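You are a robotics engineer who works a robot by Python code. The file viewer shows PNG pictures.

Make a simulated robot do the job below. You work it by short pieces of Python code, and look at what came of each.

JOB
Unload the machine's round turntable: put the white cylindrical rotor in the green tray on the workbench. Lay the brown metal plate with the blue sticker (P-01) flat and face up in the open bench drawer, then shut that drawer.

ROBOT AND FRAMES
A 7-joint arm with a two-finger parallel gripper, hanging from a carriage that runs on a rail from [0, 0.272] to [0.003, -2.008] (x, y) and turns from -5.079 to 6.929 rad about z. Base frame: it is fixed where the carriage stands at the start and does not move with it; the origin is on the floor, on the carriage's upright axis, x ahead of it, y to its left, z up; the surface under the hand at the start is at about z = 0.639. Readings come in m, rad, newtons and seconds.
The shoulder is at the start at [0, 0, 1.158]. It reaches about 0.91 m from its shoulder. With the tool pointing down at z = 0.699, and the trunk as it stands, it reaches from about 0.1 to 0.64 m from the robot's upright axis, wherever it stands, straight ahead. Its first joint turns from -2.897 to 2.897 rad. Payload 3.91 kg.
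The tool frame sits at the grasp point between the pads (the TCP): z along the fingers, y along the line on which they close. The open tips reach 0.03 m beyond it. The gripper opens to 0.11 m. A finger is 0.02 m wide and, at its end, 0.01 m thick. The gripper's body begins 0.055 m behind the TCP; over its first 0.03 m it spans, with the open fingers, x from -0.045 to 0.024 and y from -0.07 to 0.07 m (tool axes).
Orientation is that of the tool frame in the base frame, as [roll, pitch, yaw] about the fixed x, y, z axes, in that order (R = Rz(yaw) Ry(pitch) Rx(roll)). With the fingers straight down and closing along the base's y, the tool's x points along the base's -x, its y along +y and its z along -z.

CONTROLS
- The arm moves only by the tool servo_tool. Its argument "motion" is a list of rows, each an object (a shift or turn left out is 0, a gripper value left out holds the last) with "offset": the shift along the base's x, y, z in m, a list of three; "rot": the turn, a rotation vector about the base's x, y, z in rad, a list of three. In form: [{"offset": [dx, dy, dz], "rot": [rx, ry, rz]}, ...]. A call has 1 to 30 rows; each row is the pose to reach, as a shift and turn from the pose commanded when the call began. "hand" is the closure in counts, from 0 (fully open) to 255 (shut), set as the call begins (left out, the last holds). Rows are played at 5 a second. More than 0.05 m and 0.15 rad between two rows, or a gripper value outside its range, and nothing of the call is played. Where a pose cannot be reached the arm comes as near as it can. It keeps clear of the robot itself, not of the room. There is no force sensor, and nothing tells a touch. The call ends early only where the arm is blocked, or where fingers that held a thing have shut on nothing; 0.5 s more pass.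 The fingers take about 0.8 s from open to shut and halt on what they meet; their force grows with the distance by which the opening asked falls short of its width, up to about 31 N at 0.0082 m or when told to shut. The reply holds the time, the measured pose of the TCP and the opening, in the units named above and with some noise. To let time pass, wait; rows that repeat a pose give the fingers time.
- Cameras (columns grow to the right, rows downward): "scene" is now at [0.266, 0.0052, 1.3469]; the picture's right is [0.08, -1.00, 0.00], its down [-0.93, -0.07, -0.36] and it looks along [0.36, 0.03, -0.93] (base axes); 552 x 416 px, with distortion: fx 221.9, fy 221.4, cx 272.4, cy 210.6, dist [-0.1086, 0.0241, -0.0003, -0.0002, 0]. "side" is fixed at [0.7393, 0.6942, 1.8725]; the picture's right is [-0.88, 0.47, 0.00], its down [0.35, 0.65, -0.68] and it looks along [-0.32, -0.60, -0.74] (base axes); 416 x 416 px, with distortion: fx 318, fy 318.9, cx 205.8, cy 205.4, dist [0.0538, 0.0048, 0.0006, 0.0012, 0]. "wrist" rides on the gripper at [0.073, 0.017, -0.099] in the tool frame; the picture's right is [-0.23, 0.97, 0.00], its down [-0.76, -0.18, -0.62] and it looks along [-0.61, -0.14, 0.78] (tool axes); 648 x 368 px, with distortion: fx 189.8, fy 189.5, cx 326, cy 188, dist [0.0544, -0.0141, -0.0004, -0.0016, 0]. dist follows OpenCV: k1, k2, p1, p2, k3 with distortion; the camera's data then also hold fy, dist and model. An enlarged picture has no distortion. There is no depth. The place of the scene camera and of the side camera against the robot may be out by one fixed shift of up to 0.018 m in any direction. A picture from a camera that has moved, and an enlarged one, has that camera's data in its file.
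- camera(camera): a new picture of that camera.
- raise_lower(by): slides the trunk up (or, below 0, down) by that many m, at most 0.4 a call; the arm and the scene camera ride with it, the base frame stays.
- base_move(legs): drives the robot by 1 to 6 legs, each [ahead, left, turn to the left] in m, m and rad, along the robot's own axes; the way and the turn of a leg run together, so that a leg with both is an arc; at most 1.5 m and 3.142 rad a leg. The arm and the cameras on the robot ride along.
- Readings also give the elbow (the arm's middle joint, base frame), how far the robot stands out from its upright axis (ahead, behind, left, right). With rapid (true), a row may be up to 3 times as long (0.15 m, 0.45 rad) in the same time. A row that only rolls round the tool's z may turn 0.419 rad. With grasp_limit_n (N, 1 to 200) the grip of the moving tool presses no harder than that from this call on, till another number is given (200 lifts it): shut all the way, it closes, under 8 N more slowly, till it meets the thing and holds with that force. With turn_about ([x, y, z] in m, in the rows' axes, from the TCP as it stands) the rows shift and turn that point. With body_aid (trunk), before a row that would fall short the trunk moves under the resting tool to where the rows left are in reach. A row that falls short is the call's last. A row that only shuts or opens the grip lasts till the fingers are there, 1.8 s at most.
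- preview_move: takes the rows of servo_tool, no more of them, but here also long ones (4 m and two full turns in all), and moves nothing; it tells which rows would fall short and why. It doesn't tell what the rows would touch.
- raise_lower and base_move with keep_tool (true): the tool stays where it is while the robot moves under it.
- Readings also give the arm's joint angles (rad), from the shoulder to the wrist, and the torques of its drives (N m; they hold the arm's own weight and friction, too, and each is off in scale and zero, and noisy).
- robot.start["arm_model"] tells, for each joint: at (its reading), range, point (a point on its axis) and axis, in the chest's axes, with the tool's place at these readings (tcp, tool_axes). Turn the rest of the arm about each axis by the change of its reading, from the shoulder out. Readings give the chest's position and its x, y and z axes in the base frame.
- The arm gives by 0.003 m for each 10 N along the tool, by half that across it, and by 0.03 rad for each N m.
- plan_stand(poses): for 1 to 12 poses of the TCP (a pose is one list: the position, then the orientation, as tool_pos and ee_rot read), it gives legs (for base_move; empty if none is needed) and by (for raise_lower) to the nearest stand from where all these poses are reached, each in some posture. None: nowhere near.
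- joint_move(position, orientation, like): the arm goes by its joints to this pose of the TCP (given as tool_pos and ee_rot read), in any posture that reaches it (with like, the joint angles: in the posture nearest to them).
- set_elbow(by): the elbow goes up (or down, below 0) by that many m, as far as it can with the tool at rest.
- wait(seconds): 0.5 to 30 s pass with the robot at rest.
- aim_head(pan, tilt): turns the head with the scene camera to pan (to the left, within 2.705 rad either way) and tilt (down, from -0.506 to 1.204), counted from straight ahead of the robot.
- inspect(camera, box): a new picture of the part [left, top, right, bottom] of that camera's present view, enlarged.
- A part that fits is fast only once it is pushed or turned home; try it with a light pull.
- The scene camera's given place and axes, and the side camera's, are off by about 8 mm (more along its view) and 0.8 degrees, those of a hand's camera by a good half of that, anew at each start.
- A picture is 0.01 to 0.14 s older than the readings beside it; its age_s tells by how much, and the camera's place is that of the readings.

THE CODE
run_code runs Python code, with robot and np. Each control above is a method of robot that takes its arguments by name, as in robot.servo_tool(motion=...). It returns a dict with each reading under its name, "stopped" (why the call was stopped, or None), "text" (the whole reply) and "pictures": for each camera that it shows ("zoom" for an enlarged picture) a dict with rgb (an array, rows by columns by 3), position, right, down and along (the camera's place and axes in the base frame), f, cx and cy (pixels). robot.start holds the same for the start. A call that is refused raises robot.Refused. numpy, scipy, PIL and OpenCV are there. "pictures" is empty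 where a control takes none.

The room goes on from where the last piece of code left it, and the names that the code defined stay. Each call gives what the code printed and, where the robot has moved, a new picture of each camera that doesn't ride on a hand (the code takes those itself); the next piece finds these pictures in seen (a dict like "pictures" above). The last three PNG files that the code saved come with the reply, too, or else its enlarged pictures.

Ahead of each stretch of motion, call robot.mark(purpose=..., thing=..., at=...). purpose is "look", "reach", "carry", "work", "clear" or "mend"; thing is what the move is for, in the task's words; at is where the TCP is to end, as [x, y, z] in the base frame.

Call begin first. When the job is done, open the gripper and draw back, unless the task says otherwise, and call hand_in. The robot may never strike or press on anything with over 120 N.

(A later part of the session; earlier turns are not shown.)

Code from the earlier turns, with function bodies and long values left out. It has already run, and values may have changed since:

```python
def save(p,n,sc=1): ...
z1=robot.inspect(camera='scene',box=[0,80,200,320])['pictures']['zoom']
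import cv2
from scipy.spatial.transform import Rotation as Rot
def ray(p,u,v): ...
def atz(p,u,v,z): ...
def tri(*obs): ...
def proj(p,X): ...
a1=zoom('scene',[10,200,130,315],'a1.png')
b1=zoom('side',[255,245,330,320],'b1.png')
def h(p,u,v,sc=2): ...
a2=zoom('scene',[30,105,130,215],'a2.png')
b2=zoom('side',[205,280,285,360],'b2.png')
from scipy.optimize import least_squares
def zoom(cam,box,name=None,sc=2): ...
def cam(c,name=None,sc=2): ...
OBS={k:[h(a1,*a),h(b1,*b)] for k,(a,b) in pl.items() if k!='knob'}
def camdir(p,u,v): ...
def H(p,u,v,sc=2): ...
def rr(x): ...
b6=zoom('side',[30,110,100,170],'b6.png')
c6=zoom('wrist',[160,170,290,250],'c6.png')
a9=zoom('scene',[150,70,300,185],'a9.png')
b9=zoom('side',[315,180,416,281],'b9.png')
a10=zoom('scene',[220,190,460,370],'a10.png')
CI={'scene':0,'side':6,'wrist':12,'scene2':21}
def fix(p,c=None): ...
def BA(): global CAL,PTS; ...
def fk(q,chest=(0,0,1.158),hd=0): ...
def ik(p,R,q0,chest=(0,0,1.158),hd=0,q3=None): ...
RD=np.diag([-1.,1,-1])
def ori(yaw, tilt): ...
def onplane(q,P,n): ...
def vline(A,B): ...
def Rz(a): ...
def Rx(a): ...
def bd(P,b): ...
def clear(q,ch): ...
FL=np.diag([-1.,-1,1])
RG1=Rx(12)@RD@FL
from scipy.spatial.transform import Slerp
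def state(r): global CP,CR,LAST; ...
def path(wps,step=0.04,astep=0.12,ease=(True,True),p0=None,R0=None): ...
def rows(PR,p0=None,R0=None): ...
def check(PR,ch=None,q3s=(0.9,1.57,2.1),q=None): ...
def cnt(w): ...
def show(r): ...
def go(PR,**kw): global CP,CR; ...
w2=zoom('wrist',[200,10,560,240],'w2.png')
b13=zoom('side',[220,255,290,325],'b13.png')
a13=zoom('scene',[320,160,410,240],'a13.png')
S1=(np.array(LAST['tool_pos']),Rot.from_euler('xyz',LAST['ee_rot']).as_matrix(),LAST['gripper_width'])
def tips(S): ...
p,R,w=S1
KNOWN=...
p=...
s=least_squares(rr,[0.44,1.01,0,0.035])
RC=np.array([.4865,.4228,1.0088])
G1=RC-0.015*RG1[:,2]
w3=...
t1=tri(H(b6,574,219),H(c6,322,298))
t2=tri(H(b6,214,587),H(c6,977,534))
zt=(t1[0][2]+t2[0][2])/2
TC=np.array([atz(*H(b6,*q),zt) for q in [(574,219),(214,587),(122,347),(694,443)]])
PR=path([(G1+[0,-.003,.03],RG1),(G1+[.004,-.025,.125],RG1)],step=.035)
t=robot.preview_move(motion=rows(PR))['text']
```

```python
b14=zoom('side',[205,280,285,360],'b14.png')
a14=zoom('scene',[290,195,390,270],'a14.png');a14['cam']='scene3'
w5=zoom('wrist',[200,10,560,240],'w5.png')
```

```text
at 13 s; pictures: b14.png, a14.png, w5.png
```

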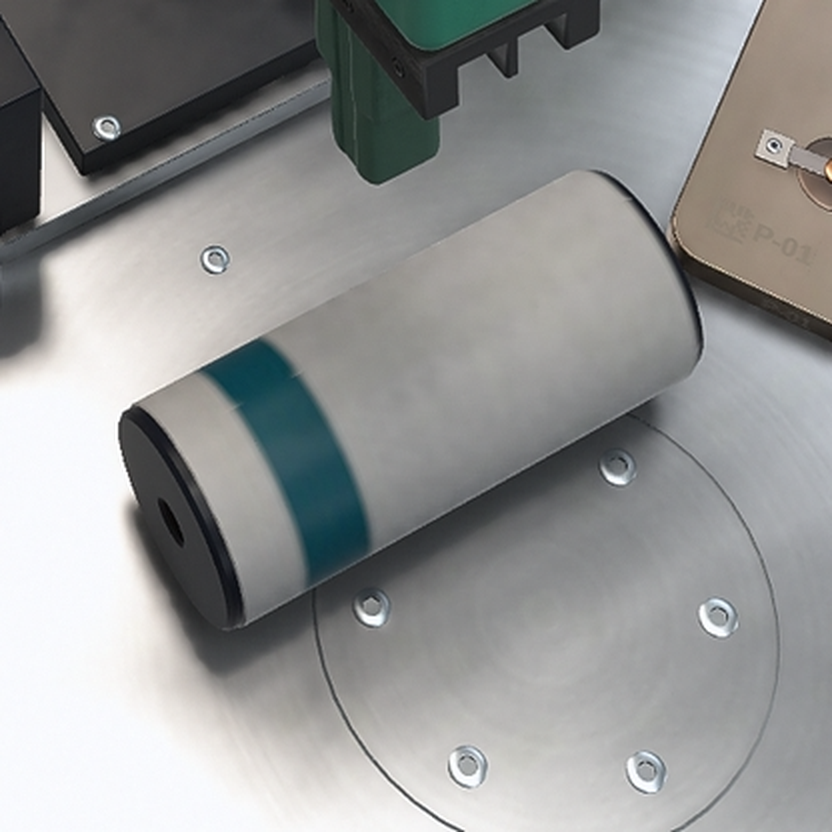

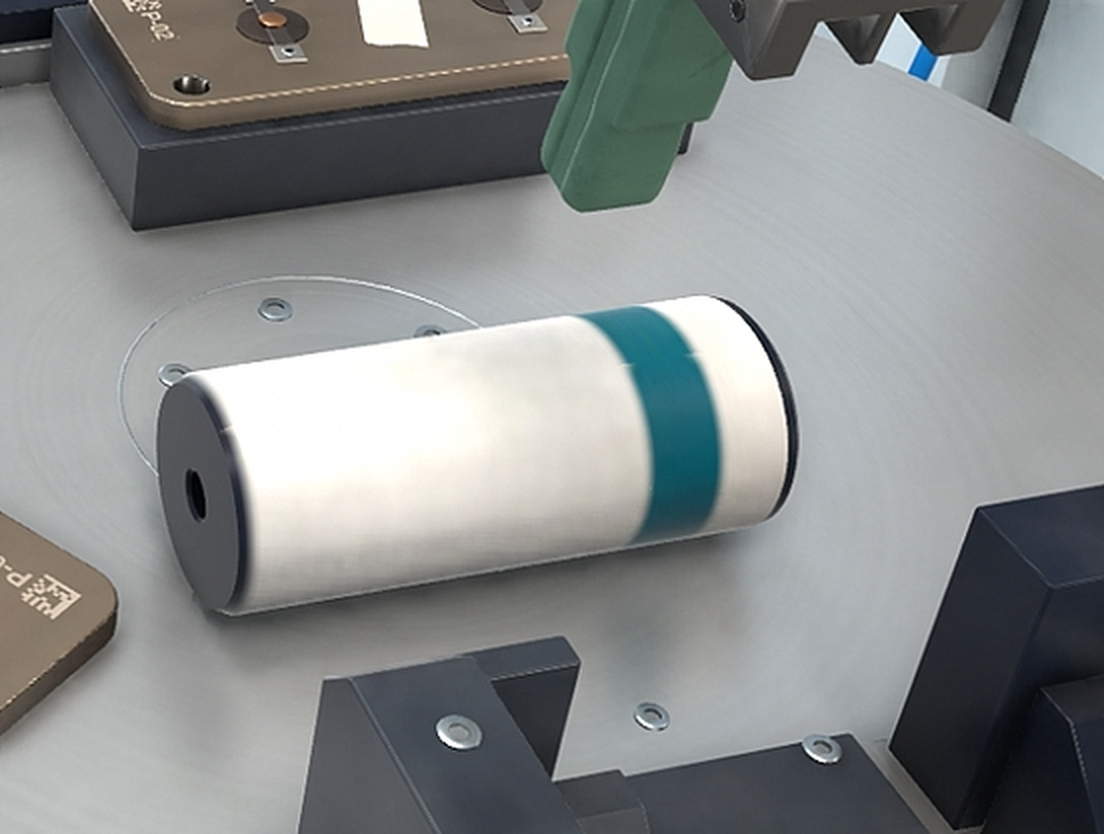

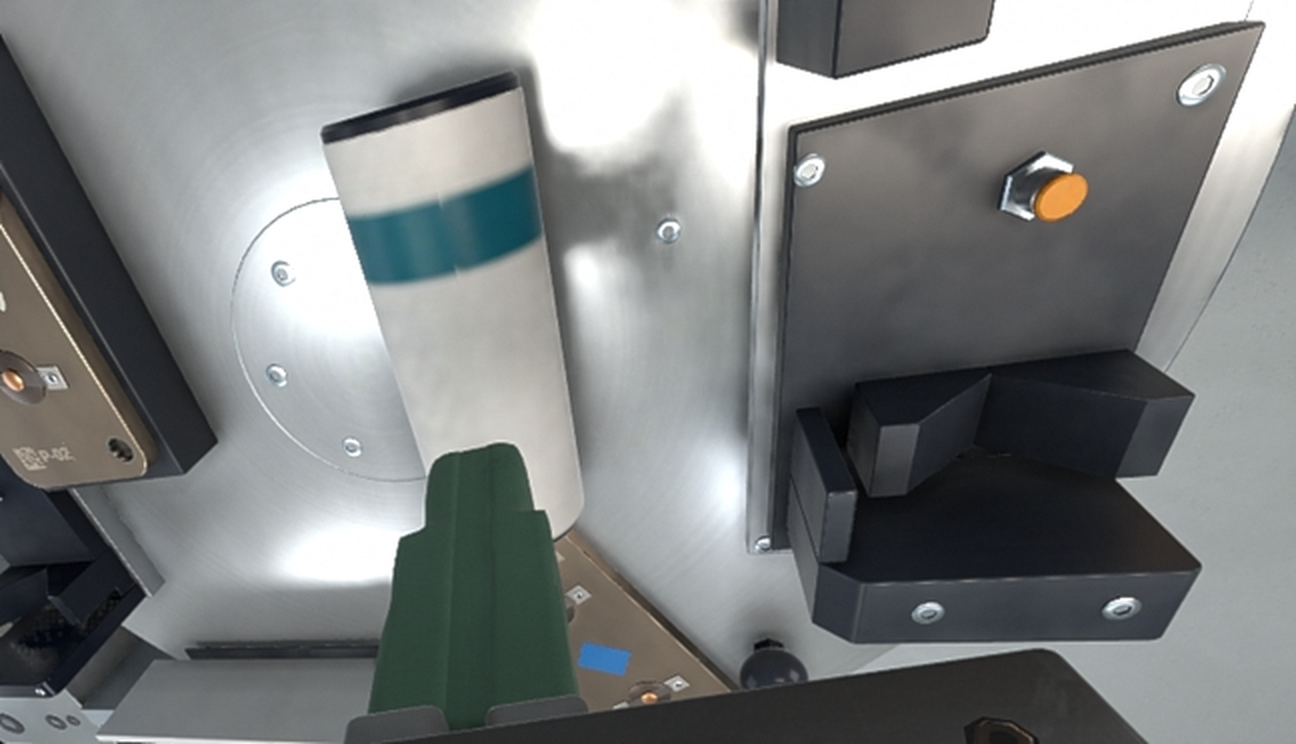

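```python
for k,q in {'tb1':(652,716),'tb2':(275,309),'fb1':(821,749),'tb4':(176,376)}.items(): OBS[k].append(h(a14,*q))
for k,q in {'tb1':(668,230),'tb2':(276,375),'tb3':(283,272),'tb4':(352,447),'fb1':(809,170),'fb2':(1202,85),'ft':(1122,608),'cuB':(649,698),'s2':(577,595),'s4':(678,684)}.items(): OBS[k].append(h(w5,*q))
BA()
sil=[H(b14,142,402),H(b14,570,173),H(b14,250,622),H(b14,688,376),H(a14,205,369),H(a14,695,296),H(a14,245,613),H(a14,765,520),H(w5,325,150),H(w5,420,470),H(w5,521,92),H(w5,583,500)]
s=least_squares(rr,[0.44,1.01,0,0.035]);print(s.x,np.round(s.fun,4))
e1=atz(*H(a14,196,494),s.x[1]);e2=atz(*H(b14,172,521),s.x[1]);print(e1,e2)
RC=np.array([(e1[0]+e2[0])/2,s.x[0]+s.x[2]*.026,s.x[1]]);print(RC)
RG2=Rx(5)@RD@FL;G2=RC-0.006*RG2[:,2]
PR=path([(G2-.085*RG2[:,2]+[0,-.006,0],Rx(8)@RD@FL)],step=.015,ease=(True,False))
PR2=path([(G2-.055*RG2[:,2],Rx(6)@RD@FL),(G2,RG2)],step=.02,ease=(False,True),p0=PR[0][-1],R0=PR[1][-1])
PR=(np.r_[PR[0],PR2[0]],np.r_[PR[1],PR2[1]]);print(PR[0].round(3));check(PR,q3s=(1.57,))
t=robot.preview_move(motion=rows(PR))['text'];print(t)
```

```text
cost 29.92617107147384 max 2.087269856920246
[[-0.0036  0.0003 -0.0058  0.0058 -0.0042  0.0048]
 [-0.0037  0.0049 -0.0005 -0.0054  0.0001  0.0042]
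 [-0.0009 -0.0016  0.0056  0.0019 -0.0002 -0.002 ]] [ 0.0063  0.0022 -0.0042 -0.0029  0.0017 -0.006   0.0018 -0.001   0.0021 -0.0025 -0.0002 -0.0053 -0.0001 -0.0009  0.0068]
[ 0.42775561  1.00941562 -0.00561443  0.02985355] [-0.0004  0.0003 -0.0001 -0.0004 -0.     -0.0003  0.0006 -0.0004 -0.0009  0.0017 -0.0001  0.    ]
[0.4143665  0.42775517 1.00941562] [0.55989218 0.42686439 1.00941562]
[0.48712934 0.42760963 1.00941562]
[[0.489 0.399 1.132]
 [0.488 0.403 1.124]
 [0.488 0.408 1.112]
 [0.487 0.414 1.1  ]
 [0.487 0.419 1.084]
 [0.487 0.423 1.068]
 [0.487 0.425 1.051]
 [0.487 0.426 1.035]
 [0.487 0.427 1.022]
 [0.487 0.427 1.015]]
q3 1.57 n 10 min ((0.042, 'hand', 'fixture'), 9, np.float64(0.0)) maxerr 0.0 [-1.07  1.66  1.57  0.58  1.6   1.61  0.5 ]
every row is in reach
at 13 s; pictures: scene, side
```

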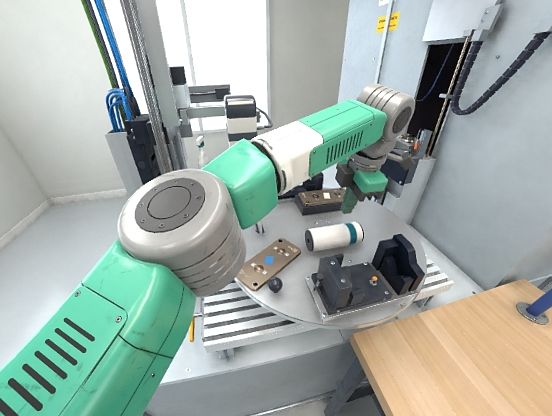

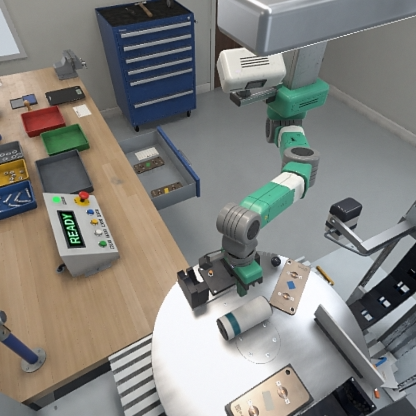

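```python
RG2=Rx(0.5)@RD@FL;G2=RC-0.003*RG2[:,2]
PR=path([(G2+[0,-.010,.088],Rx(7)@RD@FL)],step=.015,ease=(True,False))
PR2=path([(G2+[0,-.002,.055],Rx(3.5)@RD@FL),(G2,RG2)],step=.02,ease=(False,True),p0=PR[0][-1],R0=PR[1][-1])
PR=(np.r_[PR[0],PR2[0]],np.r_[PR[1],PR2[1]]);check(PR,q3s=(1.57,))
t=robot.preview_move(motion=rows(PR))['text'];print(t)
if t.startswith('every'):
    robot.mark(purpose='mend',thing='white cylindrical rotor',at=G2.tolist())
    r=go(PR,hand=cnt(.082))
    if not r['stopped']:
        r=go(([G2],[RG2]),hand=255,grasp_limit_n=200)
        w6=cam('wrist','w6.png')
        robot.mark(purpose='carry',thing='white cylindrical rotor',at=[.724,-.906,.84])
        r=go(path([(G2+[0,0,.012],RG2)],step=.004))
        w7=cam('wrist','w7.png');a15=zoom('scene',[290,195,390,270],'a15.png');a15['cam']='scene3'
```

```text
q3 1.57 n 10 min ((0.048, 'hand', 'fixture'), 9, np.float64(0.0)) maxerr 0.0 [-0.92  1.66  1.57  0.23  1.56  1.65  0.69]
every row is in reach
{'stopped': None, 'time': 16.0, 'tool_pos': [0.4872, 0.4259, 1.0131], 'ee_rot': [-3.129, 0.0, -0.002], 'gripper_width': 0.0814, 'joint angles': [-0.937, 1.672, 1.681, 0.274, 1.447, 1.632, 0.667], 'joint torques': [1.86, 26.99, -2.17, 0.97, -0.22, 0.03, -0.36], 'elbow': [0.2376, 0.1824, 1.1909], 'chest position': [-0.0002, -0.079, 1.1571], 'robot x, y, heading': [-0.0002, -0.0785, -0.002]}
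err [ 0.0001 -0.0017  0.0007] 0.0044
{'stopped': None, 'time': 16.9, 'tool_pos': [0.488, 0.4265, 1.0118], 'ee_rot': [-3.125, 0.0, -0.002], 'gripper_width': 0.0596, 'joint angles': [-0.944, 1.672, 1.679, 0.29, 1.449, 1.628, 0.658], 'joint torques': [3.93, 26.64, -2.66, 1.93, -0.86, 0.04, -0.44], 'elbow': [0.2391, 0.1852, 1.1893], 'chest position': [-0.0003, -0.0788, 1.1571], 'robot x, y, heading': [-0.0002, -0.0785, -0.002]}
err [ 0.0009 -0.0011 -0.0006] 0.0081
{'stopped': None, 'time': 18.4, 'tool_pos': [0.4851, 0.4234, 1.0133], 'ee_rot': [-3.136, 0.002, 0.001], 'gripper_width': 0.0598, 'joint angles': [-0.923, 1.627, 1.306, 0.251, 1.82, 1.688, 0.681], 'joint torques': [2.33, 46.99, -3.61, 5.57, -0.27, -0.02, -0.38], 'elbow': [0.241, 0.1799, 1.1884], 'chest position': [-0.0016, -0.0826, 1.1601], 'robot x, y, heading': [-0.0002, -0.0785, -0.002]}
err [-0.002  -0.0042 -0.0111] 0.0039
time: 18.4
tool_pos: [0.4851, 0.4234, 1.0133]
ee_rot: [-3.136, 0.002, 0.001]
gripper_width: 0.0598
joint angles: [-0.923, 1.627, 1.306, 0.251, 1.82, 1.688, 0.681]
joint torques: [2.33, 46.99, -3.61, 5.57, -0.27, -0.02, -0.38]
elbow: [0.241, 0.1799, 1.1884]
joints allow a turn about the tool's z of: [0.0, 0.0]
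trunk travel left (down, up): [-0.08, 0.5]
robot x, y, heading: [-0.0002, -0.0785, -0.002]
stands out: [0.585, 0.101, 0.56, 0.101]
chest position: [-0.0016, -0.0826, 1.1601]
chest axes: [[1.0, -0.0001, -0.0015], [0.0, 1.0, -0.0017], [0.0015, 0.0017, 1.0]]
head pan, tilt: [1.347, 0.6]
at 18 s; pictures: scene, side, w6.png, w7.png, a15.png
```

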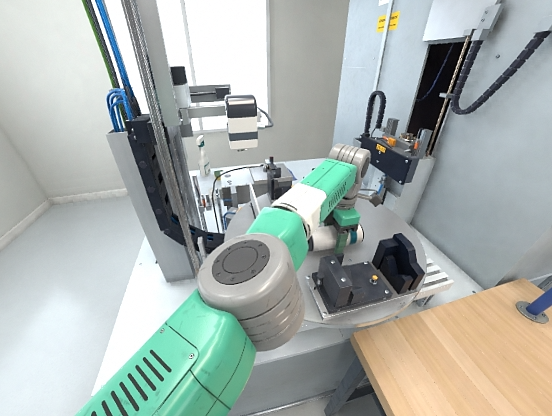

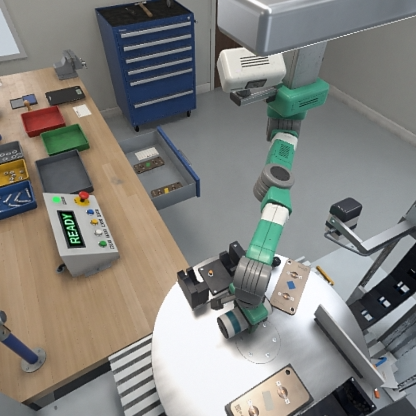

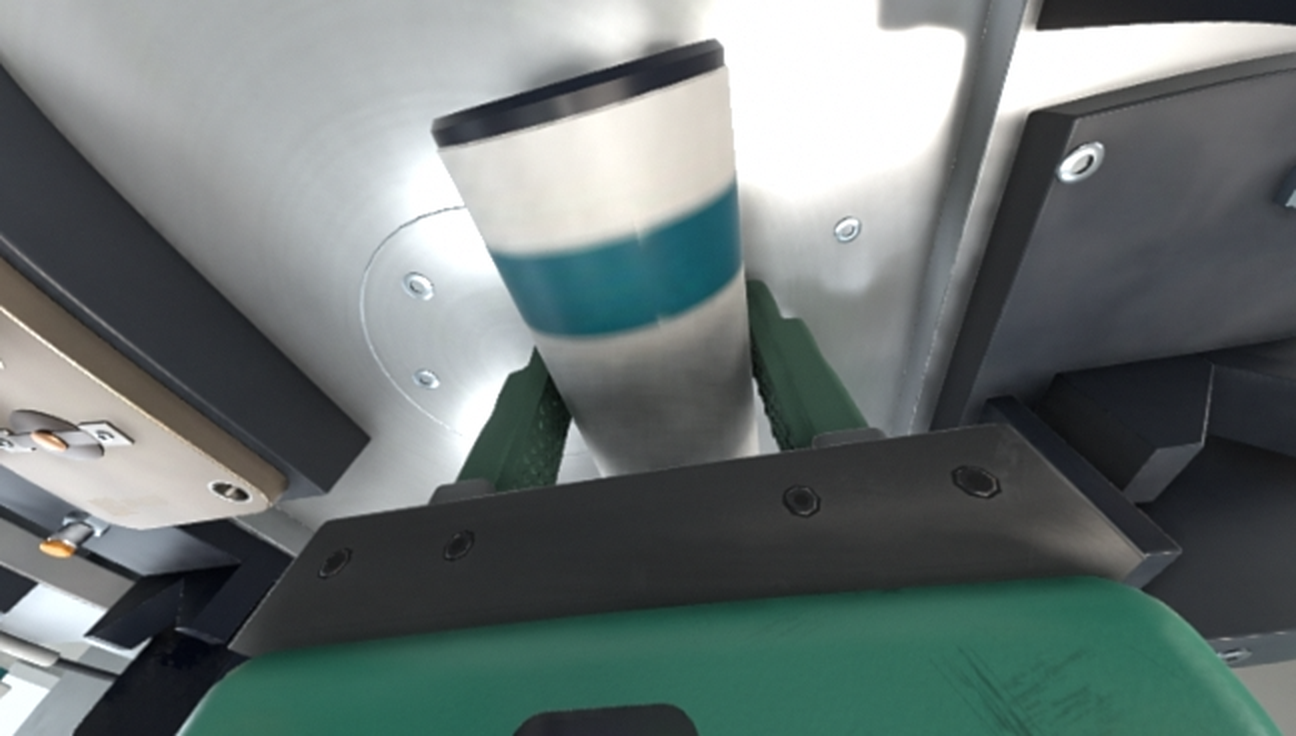

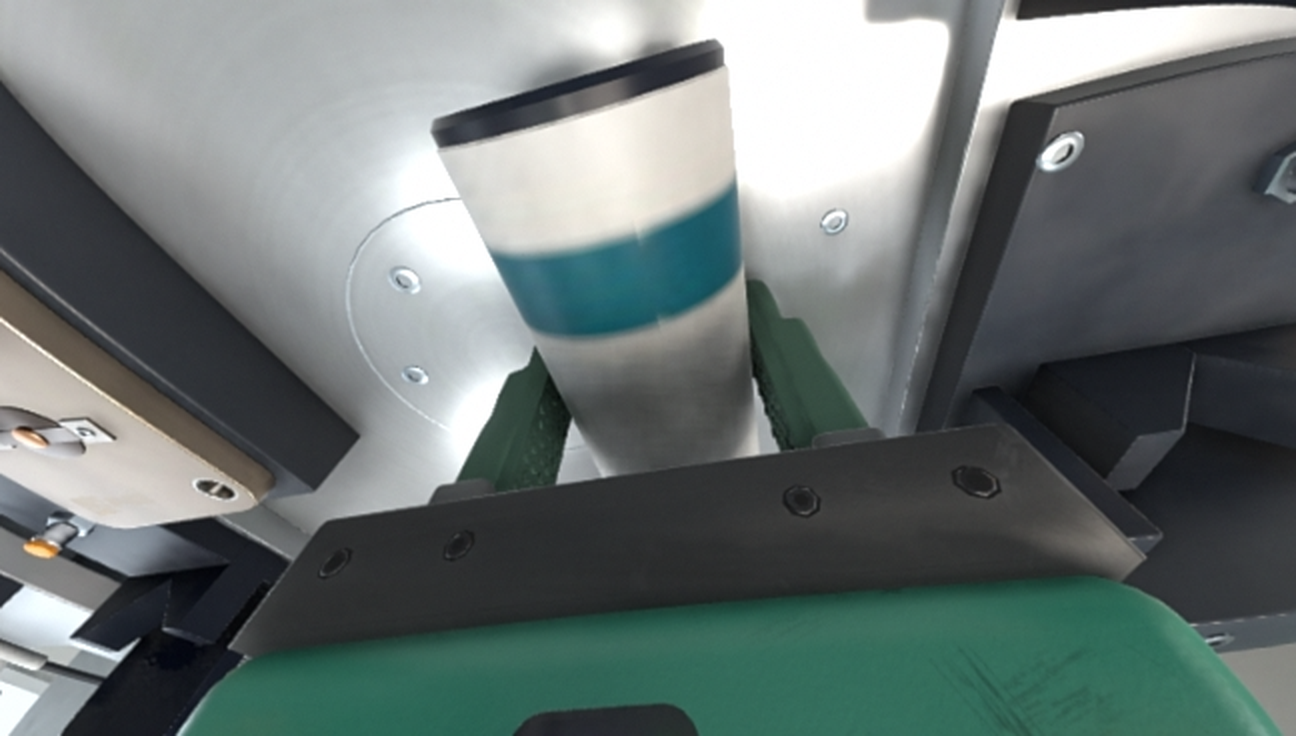

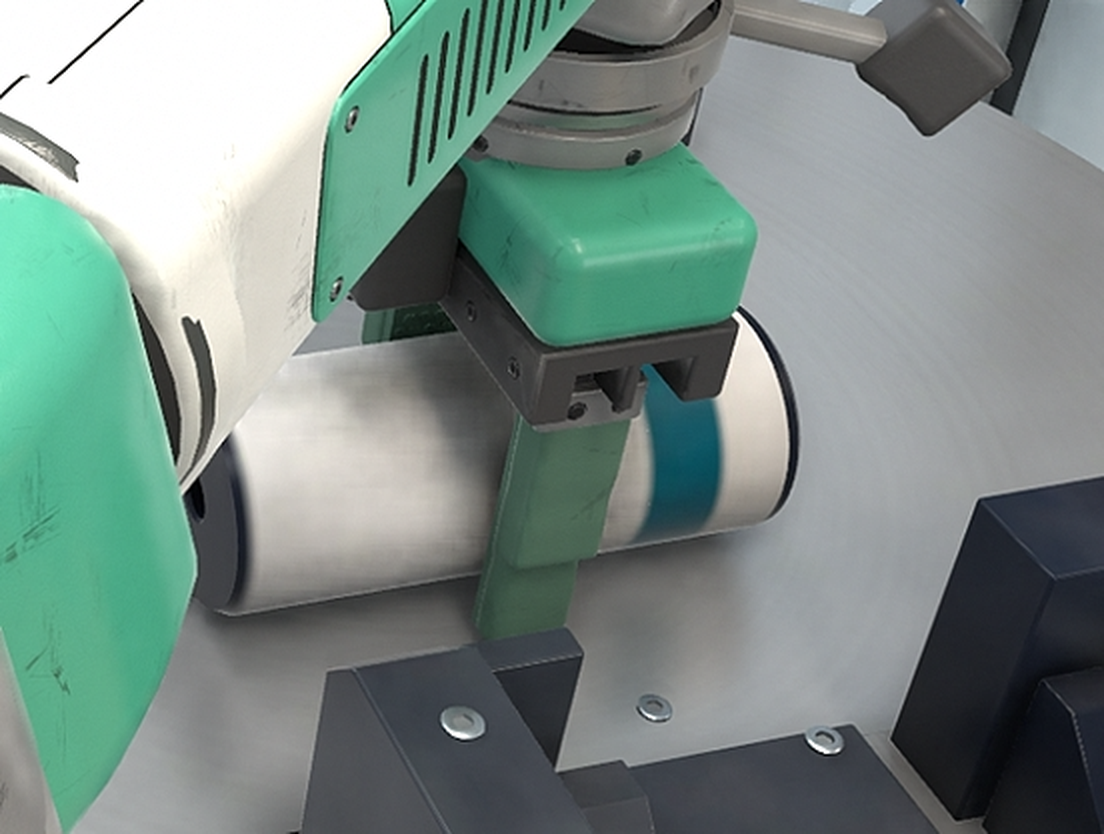

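```python
def go(PR,**kw):
    global CP,CR
    r=robot.servo_tool(motion=rows(PR),**kw);state(r);show(r)
    ea=Rot.from_matrix(CR@PR[1][-1].T).as_rotvec();print('err',(CP-PR[0][-1]).round(4),ea.round(4))
    if r['stopped'] or 'short' in r['text'] or 'commanded' in r['text']: print(r['text'])
    else: CP=np.array(PR[0][-1]);CR=np.array(PR[1][-1])
    return r
CP=G2+[0,0,.012];CR=RG2
def gentle(wps,n,ramp=5):
    P,R=path(wps,step=.001,astep=.003,ease=(False,False))
    P=np.r_[[CP],P];R=np.r_[[CR],R]
    i=np.arange(n)+.5;w=np.sin(np.pi/2*np.minimum(1,np.minimum(i,n-i)/ramp))**1.5
    t=np.clip(np.cumsum(w)/w.sum(),0,1)*(len(P)-1);k=np.arange(len(P))
    return np.stack([np.interp(t,k,P[:,j]) for j in range(3)],1),Slerp(k,Rot.from_matrix(R))(t).as_matrix()
def band(p):
    a=np.asarray(p['rgb']).astype(float);m=(a[...,2]>1.5*a[...,0]+12)&(a[...,1]>1.4*a[...,0]+10)&(a[...,2]>.92*a[...,1])&(a[...,2]<1.5*a[...,1])
    m[:60]=0;m[215:]=0;m[:,:225]=0;m[:,380:]=0
    n,l,st,c=cv2.connectedComponentsWithStats(m.astype('uint8'));i=1+np.argmax(st[1:,4]);return st[i].tolist(),c[i].round(1).tolist()
print(band(w3),band(w6),band(w7))
RU=RD@FL
PR=gentle([(G2+[0,-.008,.04],RU)],8,4)
t=robot.preview_move(motion=rows(PR))['text'];print(t)
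if t.startswith('every'):
    r=go(PR);w8=cam('wrist','w8.png');print(band(w8))
```

```text
([254, 90, 110, 65, 3957], [313.9, 127.4]) ([249, 97, 119, 71, 4564], [314.6, 138.0]) ([250, 97, 118, 71, 4571], [314.6, 138.1])
every row is in reach
{'stopped': None, 'time': 20.7, 'tool_pos': [0.4852, 0.4162, 1.0509], 'ee_rot': [-3.136, 0.001, -0.001], 'gripper_width': 0.0598, 'joint angles': [-0.895, 1.714, 1.602, 0.199, 1.517, 1.702, 0.696], 'joint torques': [1.88, 46.41, -2.91, 1.01, -0.36, 0.0, -0.33], 'elbow': [0.2505, 0.1697, 1.2095], 'chest position': [-0.0017, -0.0825, 1.16], 'robot x, y, heading': [-0.0002, -0.0785, -0.002]}
err [-0.0019 -0.0034 -0.0015] [ 0.0056  0.001  -0.001 ]
([249, 95, 121, 73, 4652], [315.2, 137.5])
at 21 s; pictures: scene, side, w8.png
```

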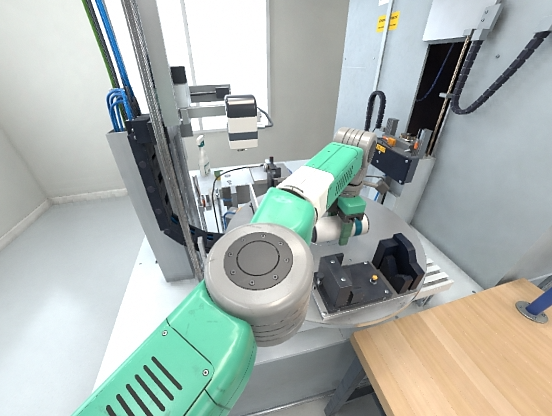

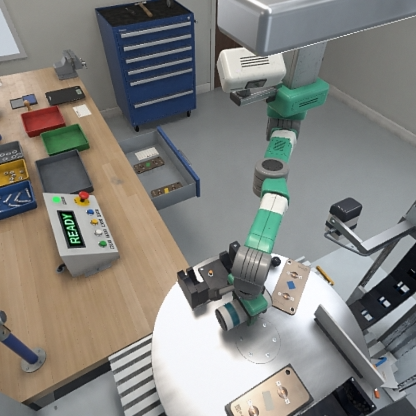

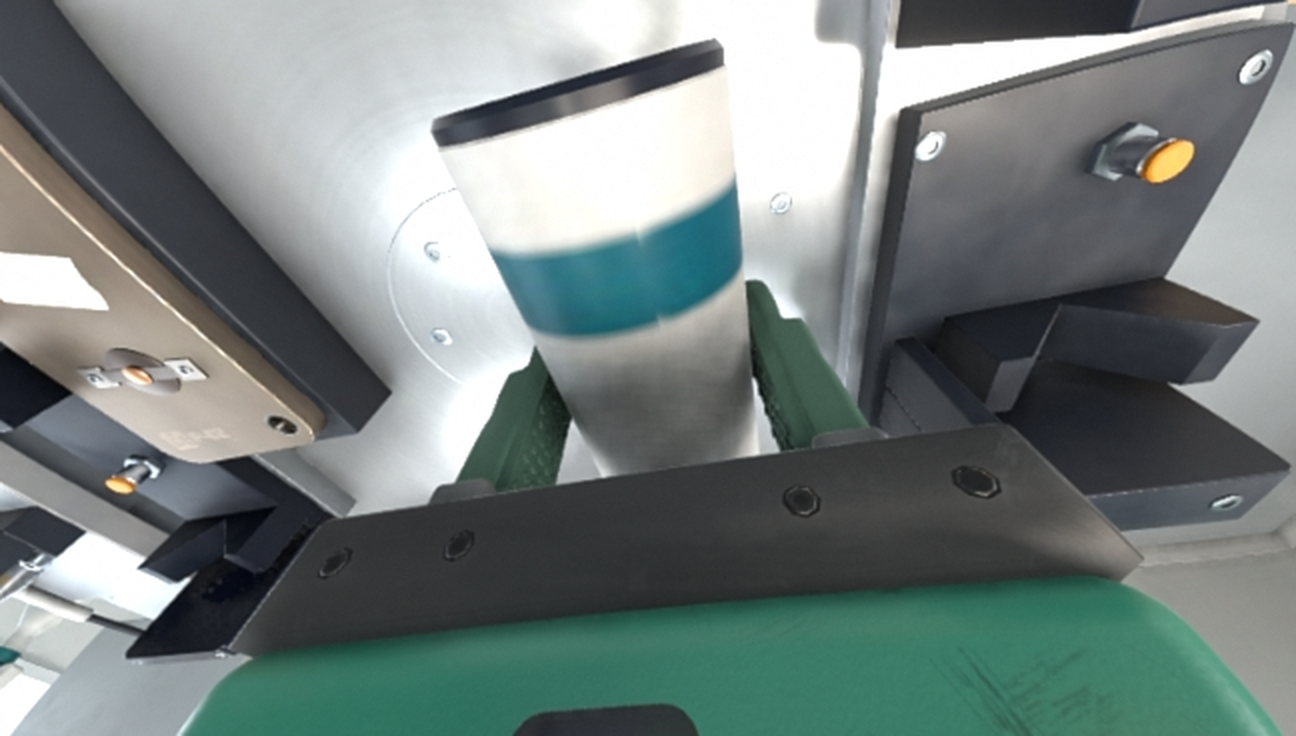

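```python
print('right block top',tri(H(a10,866,310),H(z1,229,38,1)),tri(H(a10,905,302),H(z1,233,26,1)))
def ss(t,a,b):
    x=np.clip((t-a)/(b-a),0,1);return .5-.5*np.cos(np.pi*x)
t=np.arange(1,31)
P=CP+np.outer(ss(t,0,14),[0,0,1.128-CP[2]])+np.outer(ss(t,0,12),[0,-.022,0])+np.outer(ss(t,9,30),[.095,-.30,0])
R=np.array([Rz(-55*x)@RU for x in ss(t,10,30)]);PR=(P,R);print(P[::2].round(3));check(PR,q3s=(1.57,))
tx=robot.preview_move(motion=rows(PR))['text'];print(tx)
top=tri(H(a10,866,310),H(z1,229,38,1))[0][2]
if tx.startswith('every') and top<1.082:
    robot.mark(purpose='carry',thing='white cylindrical rotor',at=[.71,-.906,.838])
    r=go(PR);w9=cam('wrist','w9.png');print(band(w9))
```

```text
right block top (array([0.5846, 0.3312, 1.0718]), [0.0008, 0.0008]) (array([0.5968, 0.3261, 1.0788]), [0.0004, 0.0004])
[[0.487 0.419 1.053]
 [0.487 0.416 1.061]
 [0.487 0.411 1.074]
 [0.487 0.406 1.09 ]
 [0.487 0.401 1.107]
 [0.489 0.391 1.12 ]
 [0.495 0.372 1.127]
 [0.505 0.341 1.128]
 [0.517 0.302 1.128]
 [0.531 0.259 1.128]
 [0.545 0.214 1.128]
 [0.558 0.173 1.128]
 [0.569 0.138 1.128]
 [0.577 0.112 1.128]
 [0.582 0.099 1.128]]
q3 1.57 n 30 min ((0.065, 'hand', 'fixture'), 0, np.float64(0.0027)) maxerr 0.0556 [-0.32  1.84  1.57  0.03  1.56  1.94  1.24]
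every row is in reach
{'stopped': 'stopped in row 13: the held thing left the tool; the commanded pose is now the measured one', 'time': 23.6, 'tool_pos': [0.4928, 0.3808, 1.1251], 'ee_rot': [3.14, 0.004, -0.027], 'gripper_width': 0.0002, 'joint angles': [-0.991, 1.927, 1.984, 0.515, 1.045, 1.691, 0.546], 'joint torques': [2.48, 25.02, -3.06, -1.25, -0.39, 0.05, -0.34], 'elbow': [0.2145, 0.1867, 1.2706], 'chest position': [0.0004, -0.0806, 1.1613], 'robot x, y, heading': [-0.0002, -0.0785, -0.002]}
err [-0.0893  0.2832 -0.0029] [0.0005 0.0044 0.9329]
time: 23.6
tool_pos: [0.4928, 0.3808, 1.1251]
ee_rot: [3.14, 0.004, -0.027]
gripper_width: 0.0002
joint angles: [-0.991, 1.927, 1.984, 0.515, 1.045, 1.691, 0.546]
joint torques: [2.48, 25.02, -3.06, -1.25, -0.39, 0.05, -0.34]
elbow: [0.2145, 0.1867, 1.2706]
joints allow a turn about the tool's z of: [2.443, -3.491]
trunk travel left (down, up): [-0.082, 0.498]
robot x, y, heading: [-0.0002, -0.0785, -0.002]
stands out: [0.593, 0.098, 0.518, 0.098]
chest position: [0.0004, -0.0806, 1.1613]
chest axes: [[1.0, -0.0001, 0.0001], [0.0001, 1.0, -0.0002], [-0.0001, 0.0002, 1.0]]
head pan, tilt: [1.347, 0.6]
stopped in row 13: the held thing left the tool; the commanded pose is now the measured one
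([256, 78, 59, 35, 1161], [286.7, 97.2])
at 24 s; pictures: scene, side, w9.png
```

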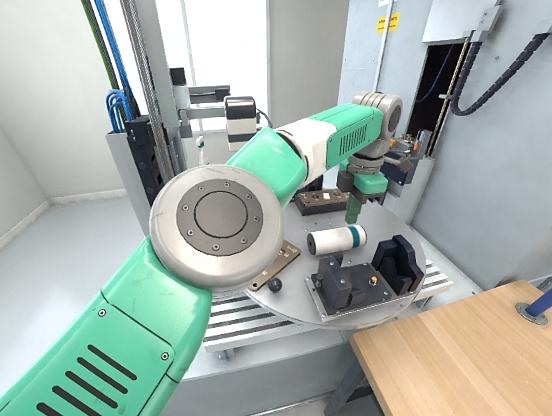

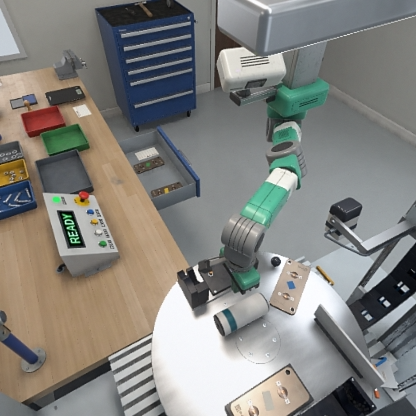

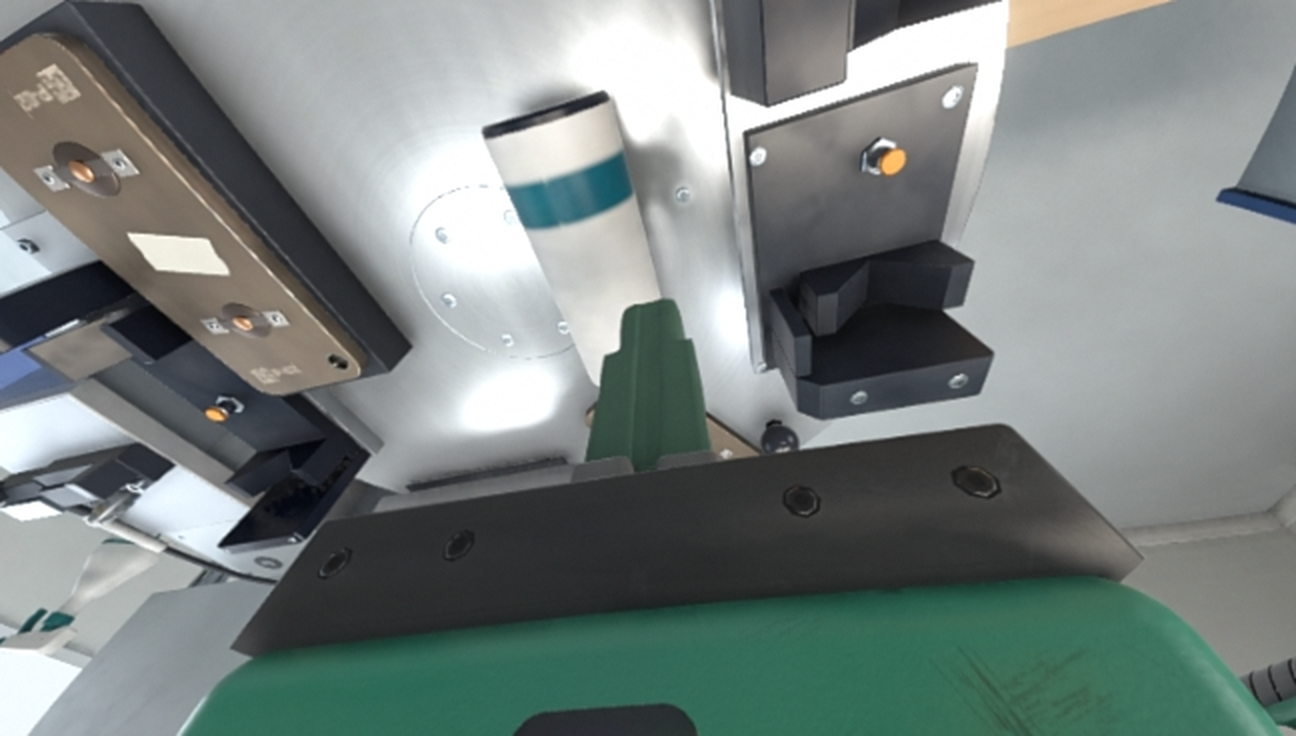

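```python
b16=zoom('side',[205,280,285,360],'b16.png')
a16=zoom('scene',[280,180,440,320],'a16.png');a16['cam']='scene3'
w10=zoom('wrist',[170,10,530,240],'w10.png')
```

```text
at 24 s; pictures: b16.png, a16.png, w10.png
```

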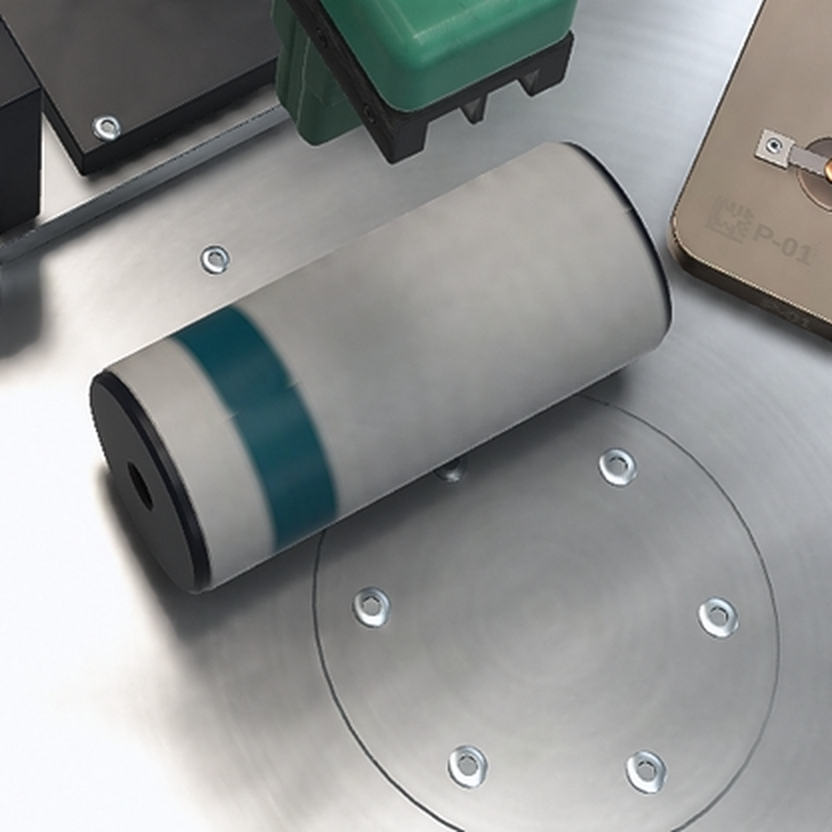

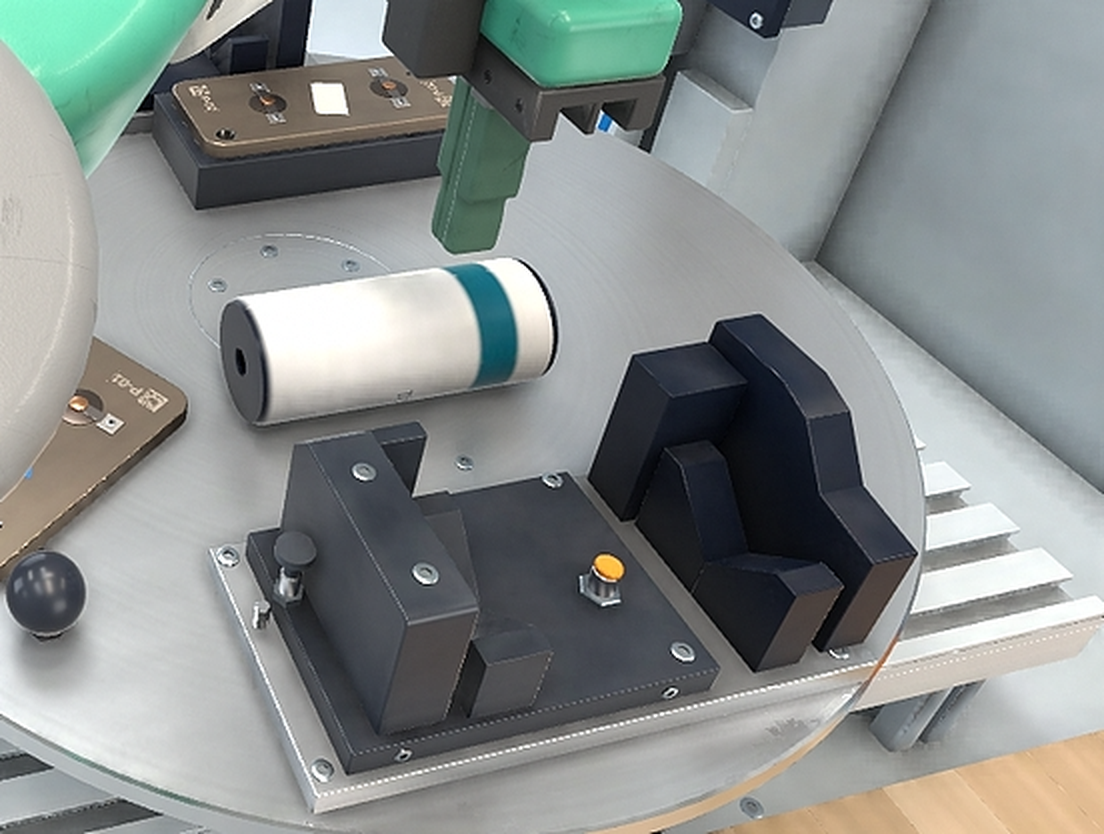

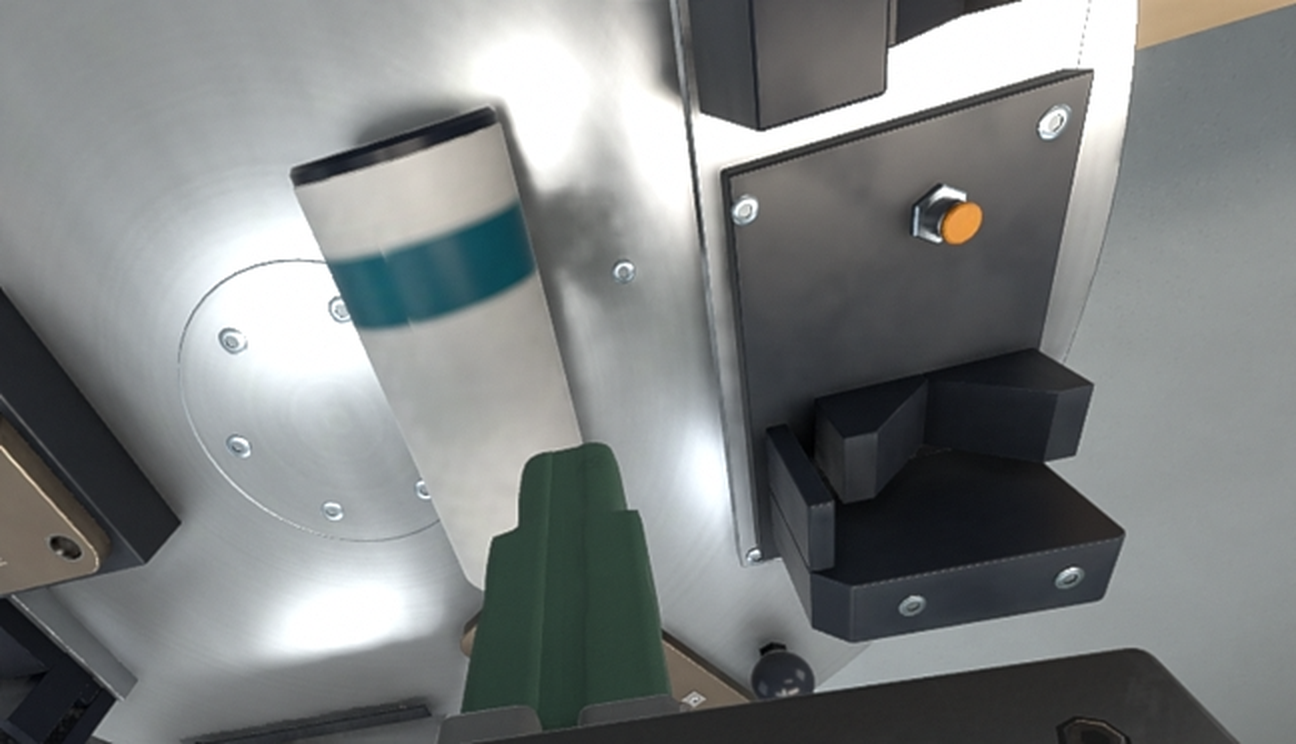

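```python
def resect(p,marks):
    q=fix(p);R0=np.stack([q['right'],q['down'],q['along']],1);o0=q['position']
    D=[(PTS[k],camdir(*h(p,*uv))) for k,uv in marks.items()]
    def f(x):
        R=R0@Rot.from_rotvec(x[3:]).as_matrix();r=[x[:3]/.002,x[3:]/.006]
        for X,d in D:
            vv=X-o0-x[:3];w=R@d;r.append((vv/np.linalg.norm(vv)-w/np.linalg.norm(w))/.0015)
        return np.concatenate(r)
    s=least_squares(f,np.zeros(6),x_scale=.01);q=dict(q);q['position']=o0+s.x[:3];q['right'],q['down'],q['along']=(R0@Rot.from_rotvec(s.x[3:]).as_matrix()).T
    print('resect',s.x.round(4),round(s.cost,1));return q
A16=resect(a16,{'tb1':(464,463),'tb2':(269,251),'tb3':(350,265),'tb4':(218,286),'fb1':(553,480),'fb2':(682,652),'ft':(425,574),'bolt':(228,556),'s2':(111,422)})
W10=resect(w10,{'tb1':(624,271),'tb2':(239,446),'tb3':(233,340),'tb4':(333,511),'fb1':(745,210),'fb2':(1053,122),'ft':(1070,577)})
sil=[H(b16,112,369),H(b16,545,144),H(b16,215,586),H(b16,657,346),H(A16,243,296),H(A16,503,258),H(A16,268,425),H(A16,538,377),H(W10,296,189),H(W10,468,577),H(W10,500,126),H(W10,582,440)]
s=least_squares(rr,[0.44,1.01,0,0.035]);print(s.x,np.round(s.fun,4))
e1=atz(*H(A16,240,361),s.x[1]);e2=atz(*H(b16,141,486),s.x[1]);print(e1,e2)
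RC=np.array([(e1[0]+e2[0])/2,s.x[0]+s.x[2]*.03,s.x[1]]);print(RC)
for n,a,b in [('wingL',(420,423),(811,505)),('wingL2',(426,436),(834,503)),('blkL',(294,444),(811,628)),('blkL2',(477,607),(1125,533)),('wingR',(634,355),(758,130)),('base',(569,473),(722,172)),('p2blk bottom',(197,209),(181,523)),('p2blk top',(199,164),(145,562))]:
    print(n,tri(H(A16,*a),H(W10,*b)))
print('p2hole',tri(H(A16,226,133),H(W10,65,547)))
print('knob',tri(H(a1,735,404),H(b1,235,185),H(a10,285,549),H(A16,46,592)))
print('cable bend',tri(H(a9,962,510),H(b9,98,452)),'bottom',tri(H(a9,846,697),H(b9,95,412)),tri(H(a9,845,445),H(b9,131,265)))
a17=zoom('scene',[315,85,430,230],'a17.png');b17=zoom('side',[190,200,290,300],'b17.png');a18=zoom('scene',[205,85,285,165],'a18.png');a17['cam']=a18['cam']='scene3'
```

```text
resect [-0.0006 -0.0011 -0.0003  0.0004 -0.0002 -0.0033] 1.5
resect [0.0013 0.     0.0006 0.0038 0.0003 0.0006] 1.7
[ 0.41629972  1.00886485 -0.00945334  0.02973916] [-0.0005 -0.0003 -0.0002  0.0001  0.0006  0.0004  0.0008 -0.0005 -0.0007 -0.      0.0002  0.0002]
[0.41618881 0.41744471 1.00886485] [0.56227737 0.41504444 1.00886485]
[0.48923309 0.41601612 1.00886485]
wingL (array([0.4474, 0.3195, 1.0586]), [0.0001, 0.0001])
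wingL2 (array([0.4464, 0.3128, 1.0586]), [0.0001, 0.0001])
blkL (array([0.3957, 0.3205, 1.0585]), [0.0002, 0.0002])
blkL2 (array([0.4209, 0.2334, 1.0674]), [0.0001, 0.0001])
wingR (array([0.5456, 0.3293, 1.0649]), [0.0004, 0.0004])
base (array([0.531 , 0.3263, 1.0026]), [0.0007, 0.0007])
p2blk bottom (array([0.4524, 0.5756, 0.9803]), [0.0002, 0.0002])
p2blk top (array([0.4523, 0.5773, 1.0101]), [0.0009, 0.0009])
p2hole (array([0.4726, 0.5906, 1.021 ]), [0.0003, 0.0003])
knob (array([0.2989, 0.3198, 0.9989]), [0.0003, 0.0002, 0.0003, 0.0004])
cable bend (array([0.3209, 0.4474, 1.3008]), [0.0003, 0.0003]) bottom (array([0.2869, 0.4215, 1.2676]), [0.0005, 0.0005]) (array([0.2871, 0.4145, 1.3248]), [0.0003, 0.0003])
at 24 s; pictures: a17.png, b17.png, a18.png
```

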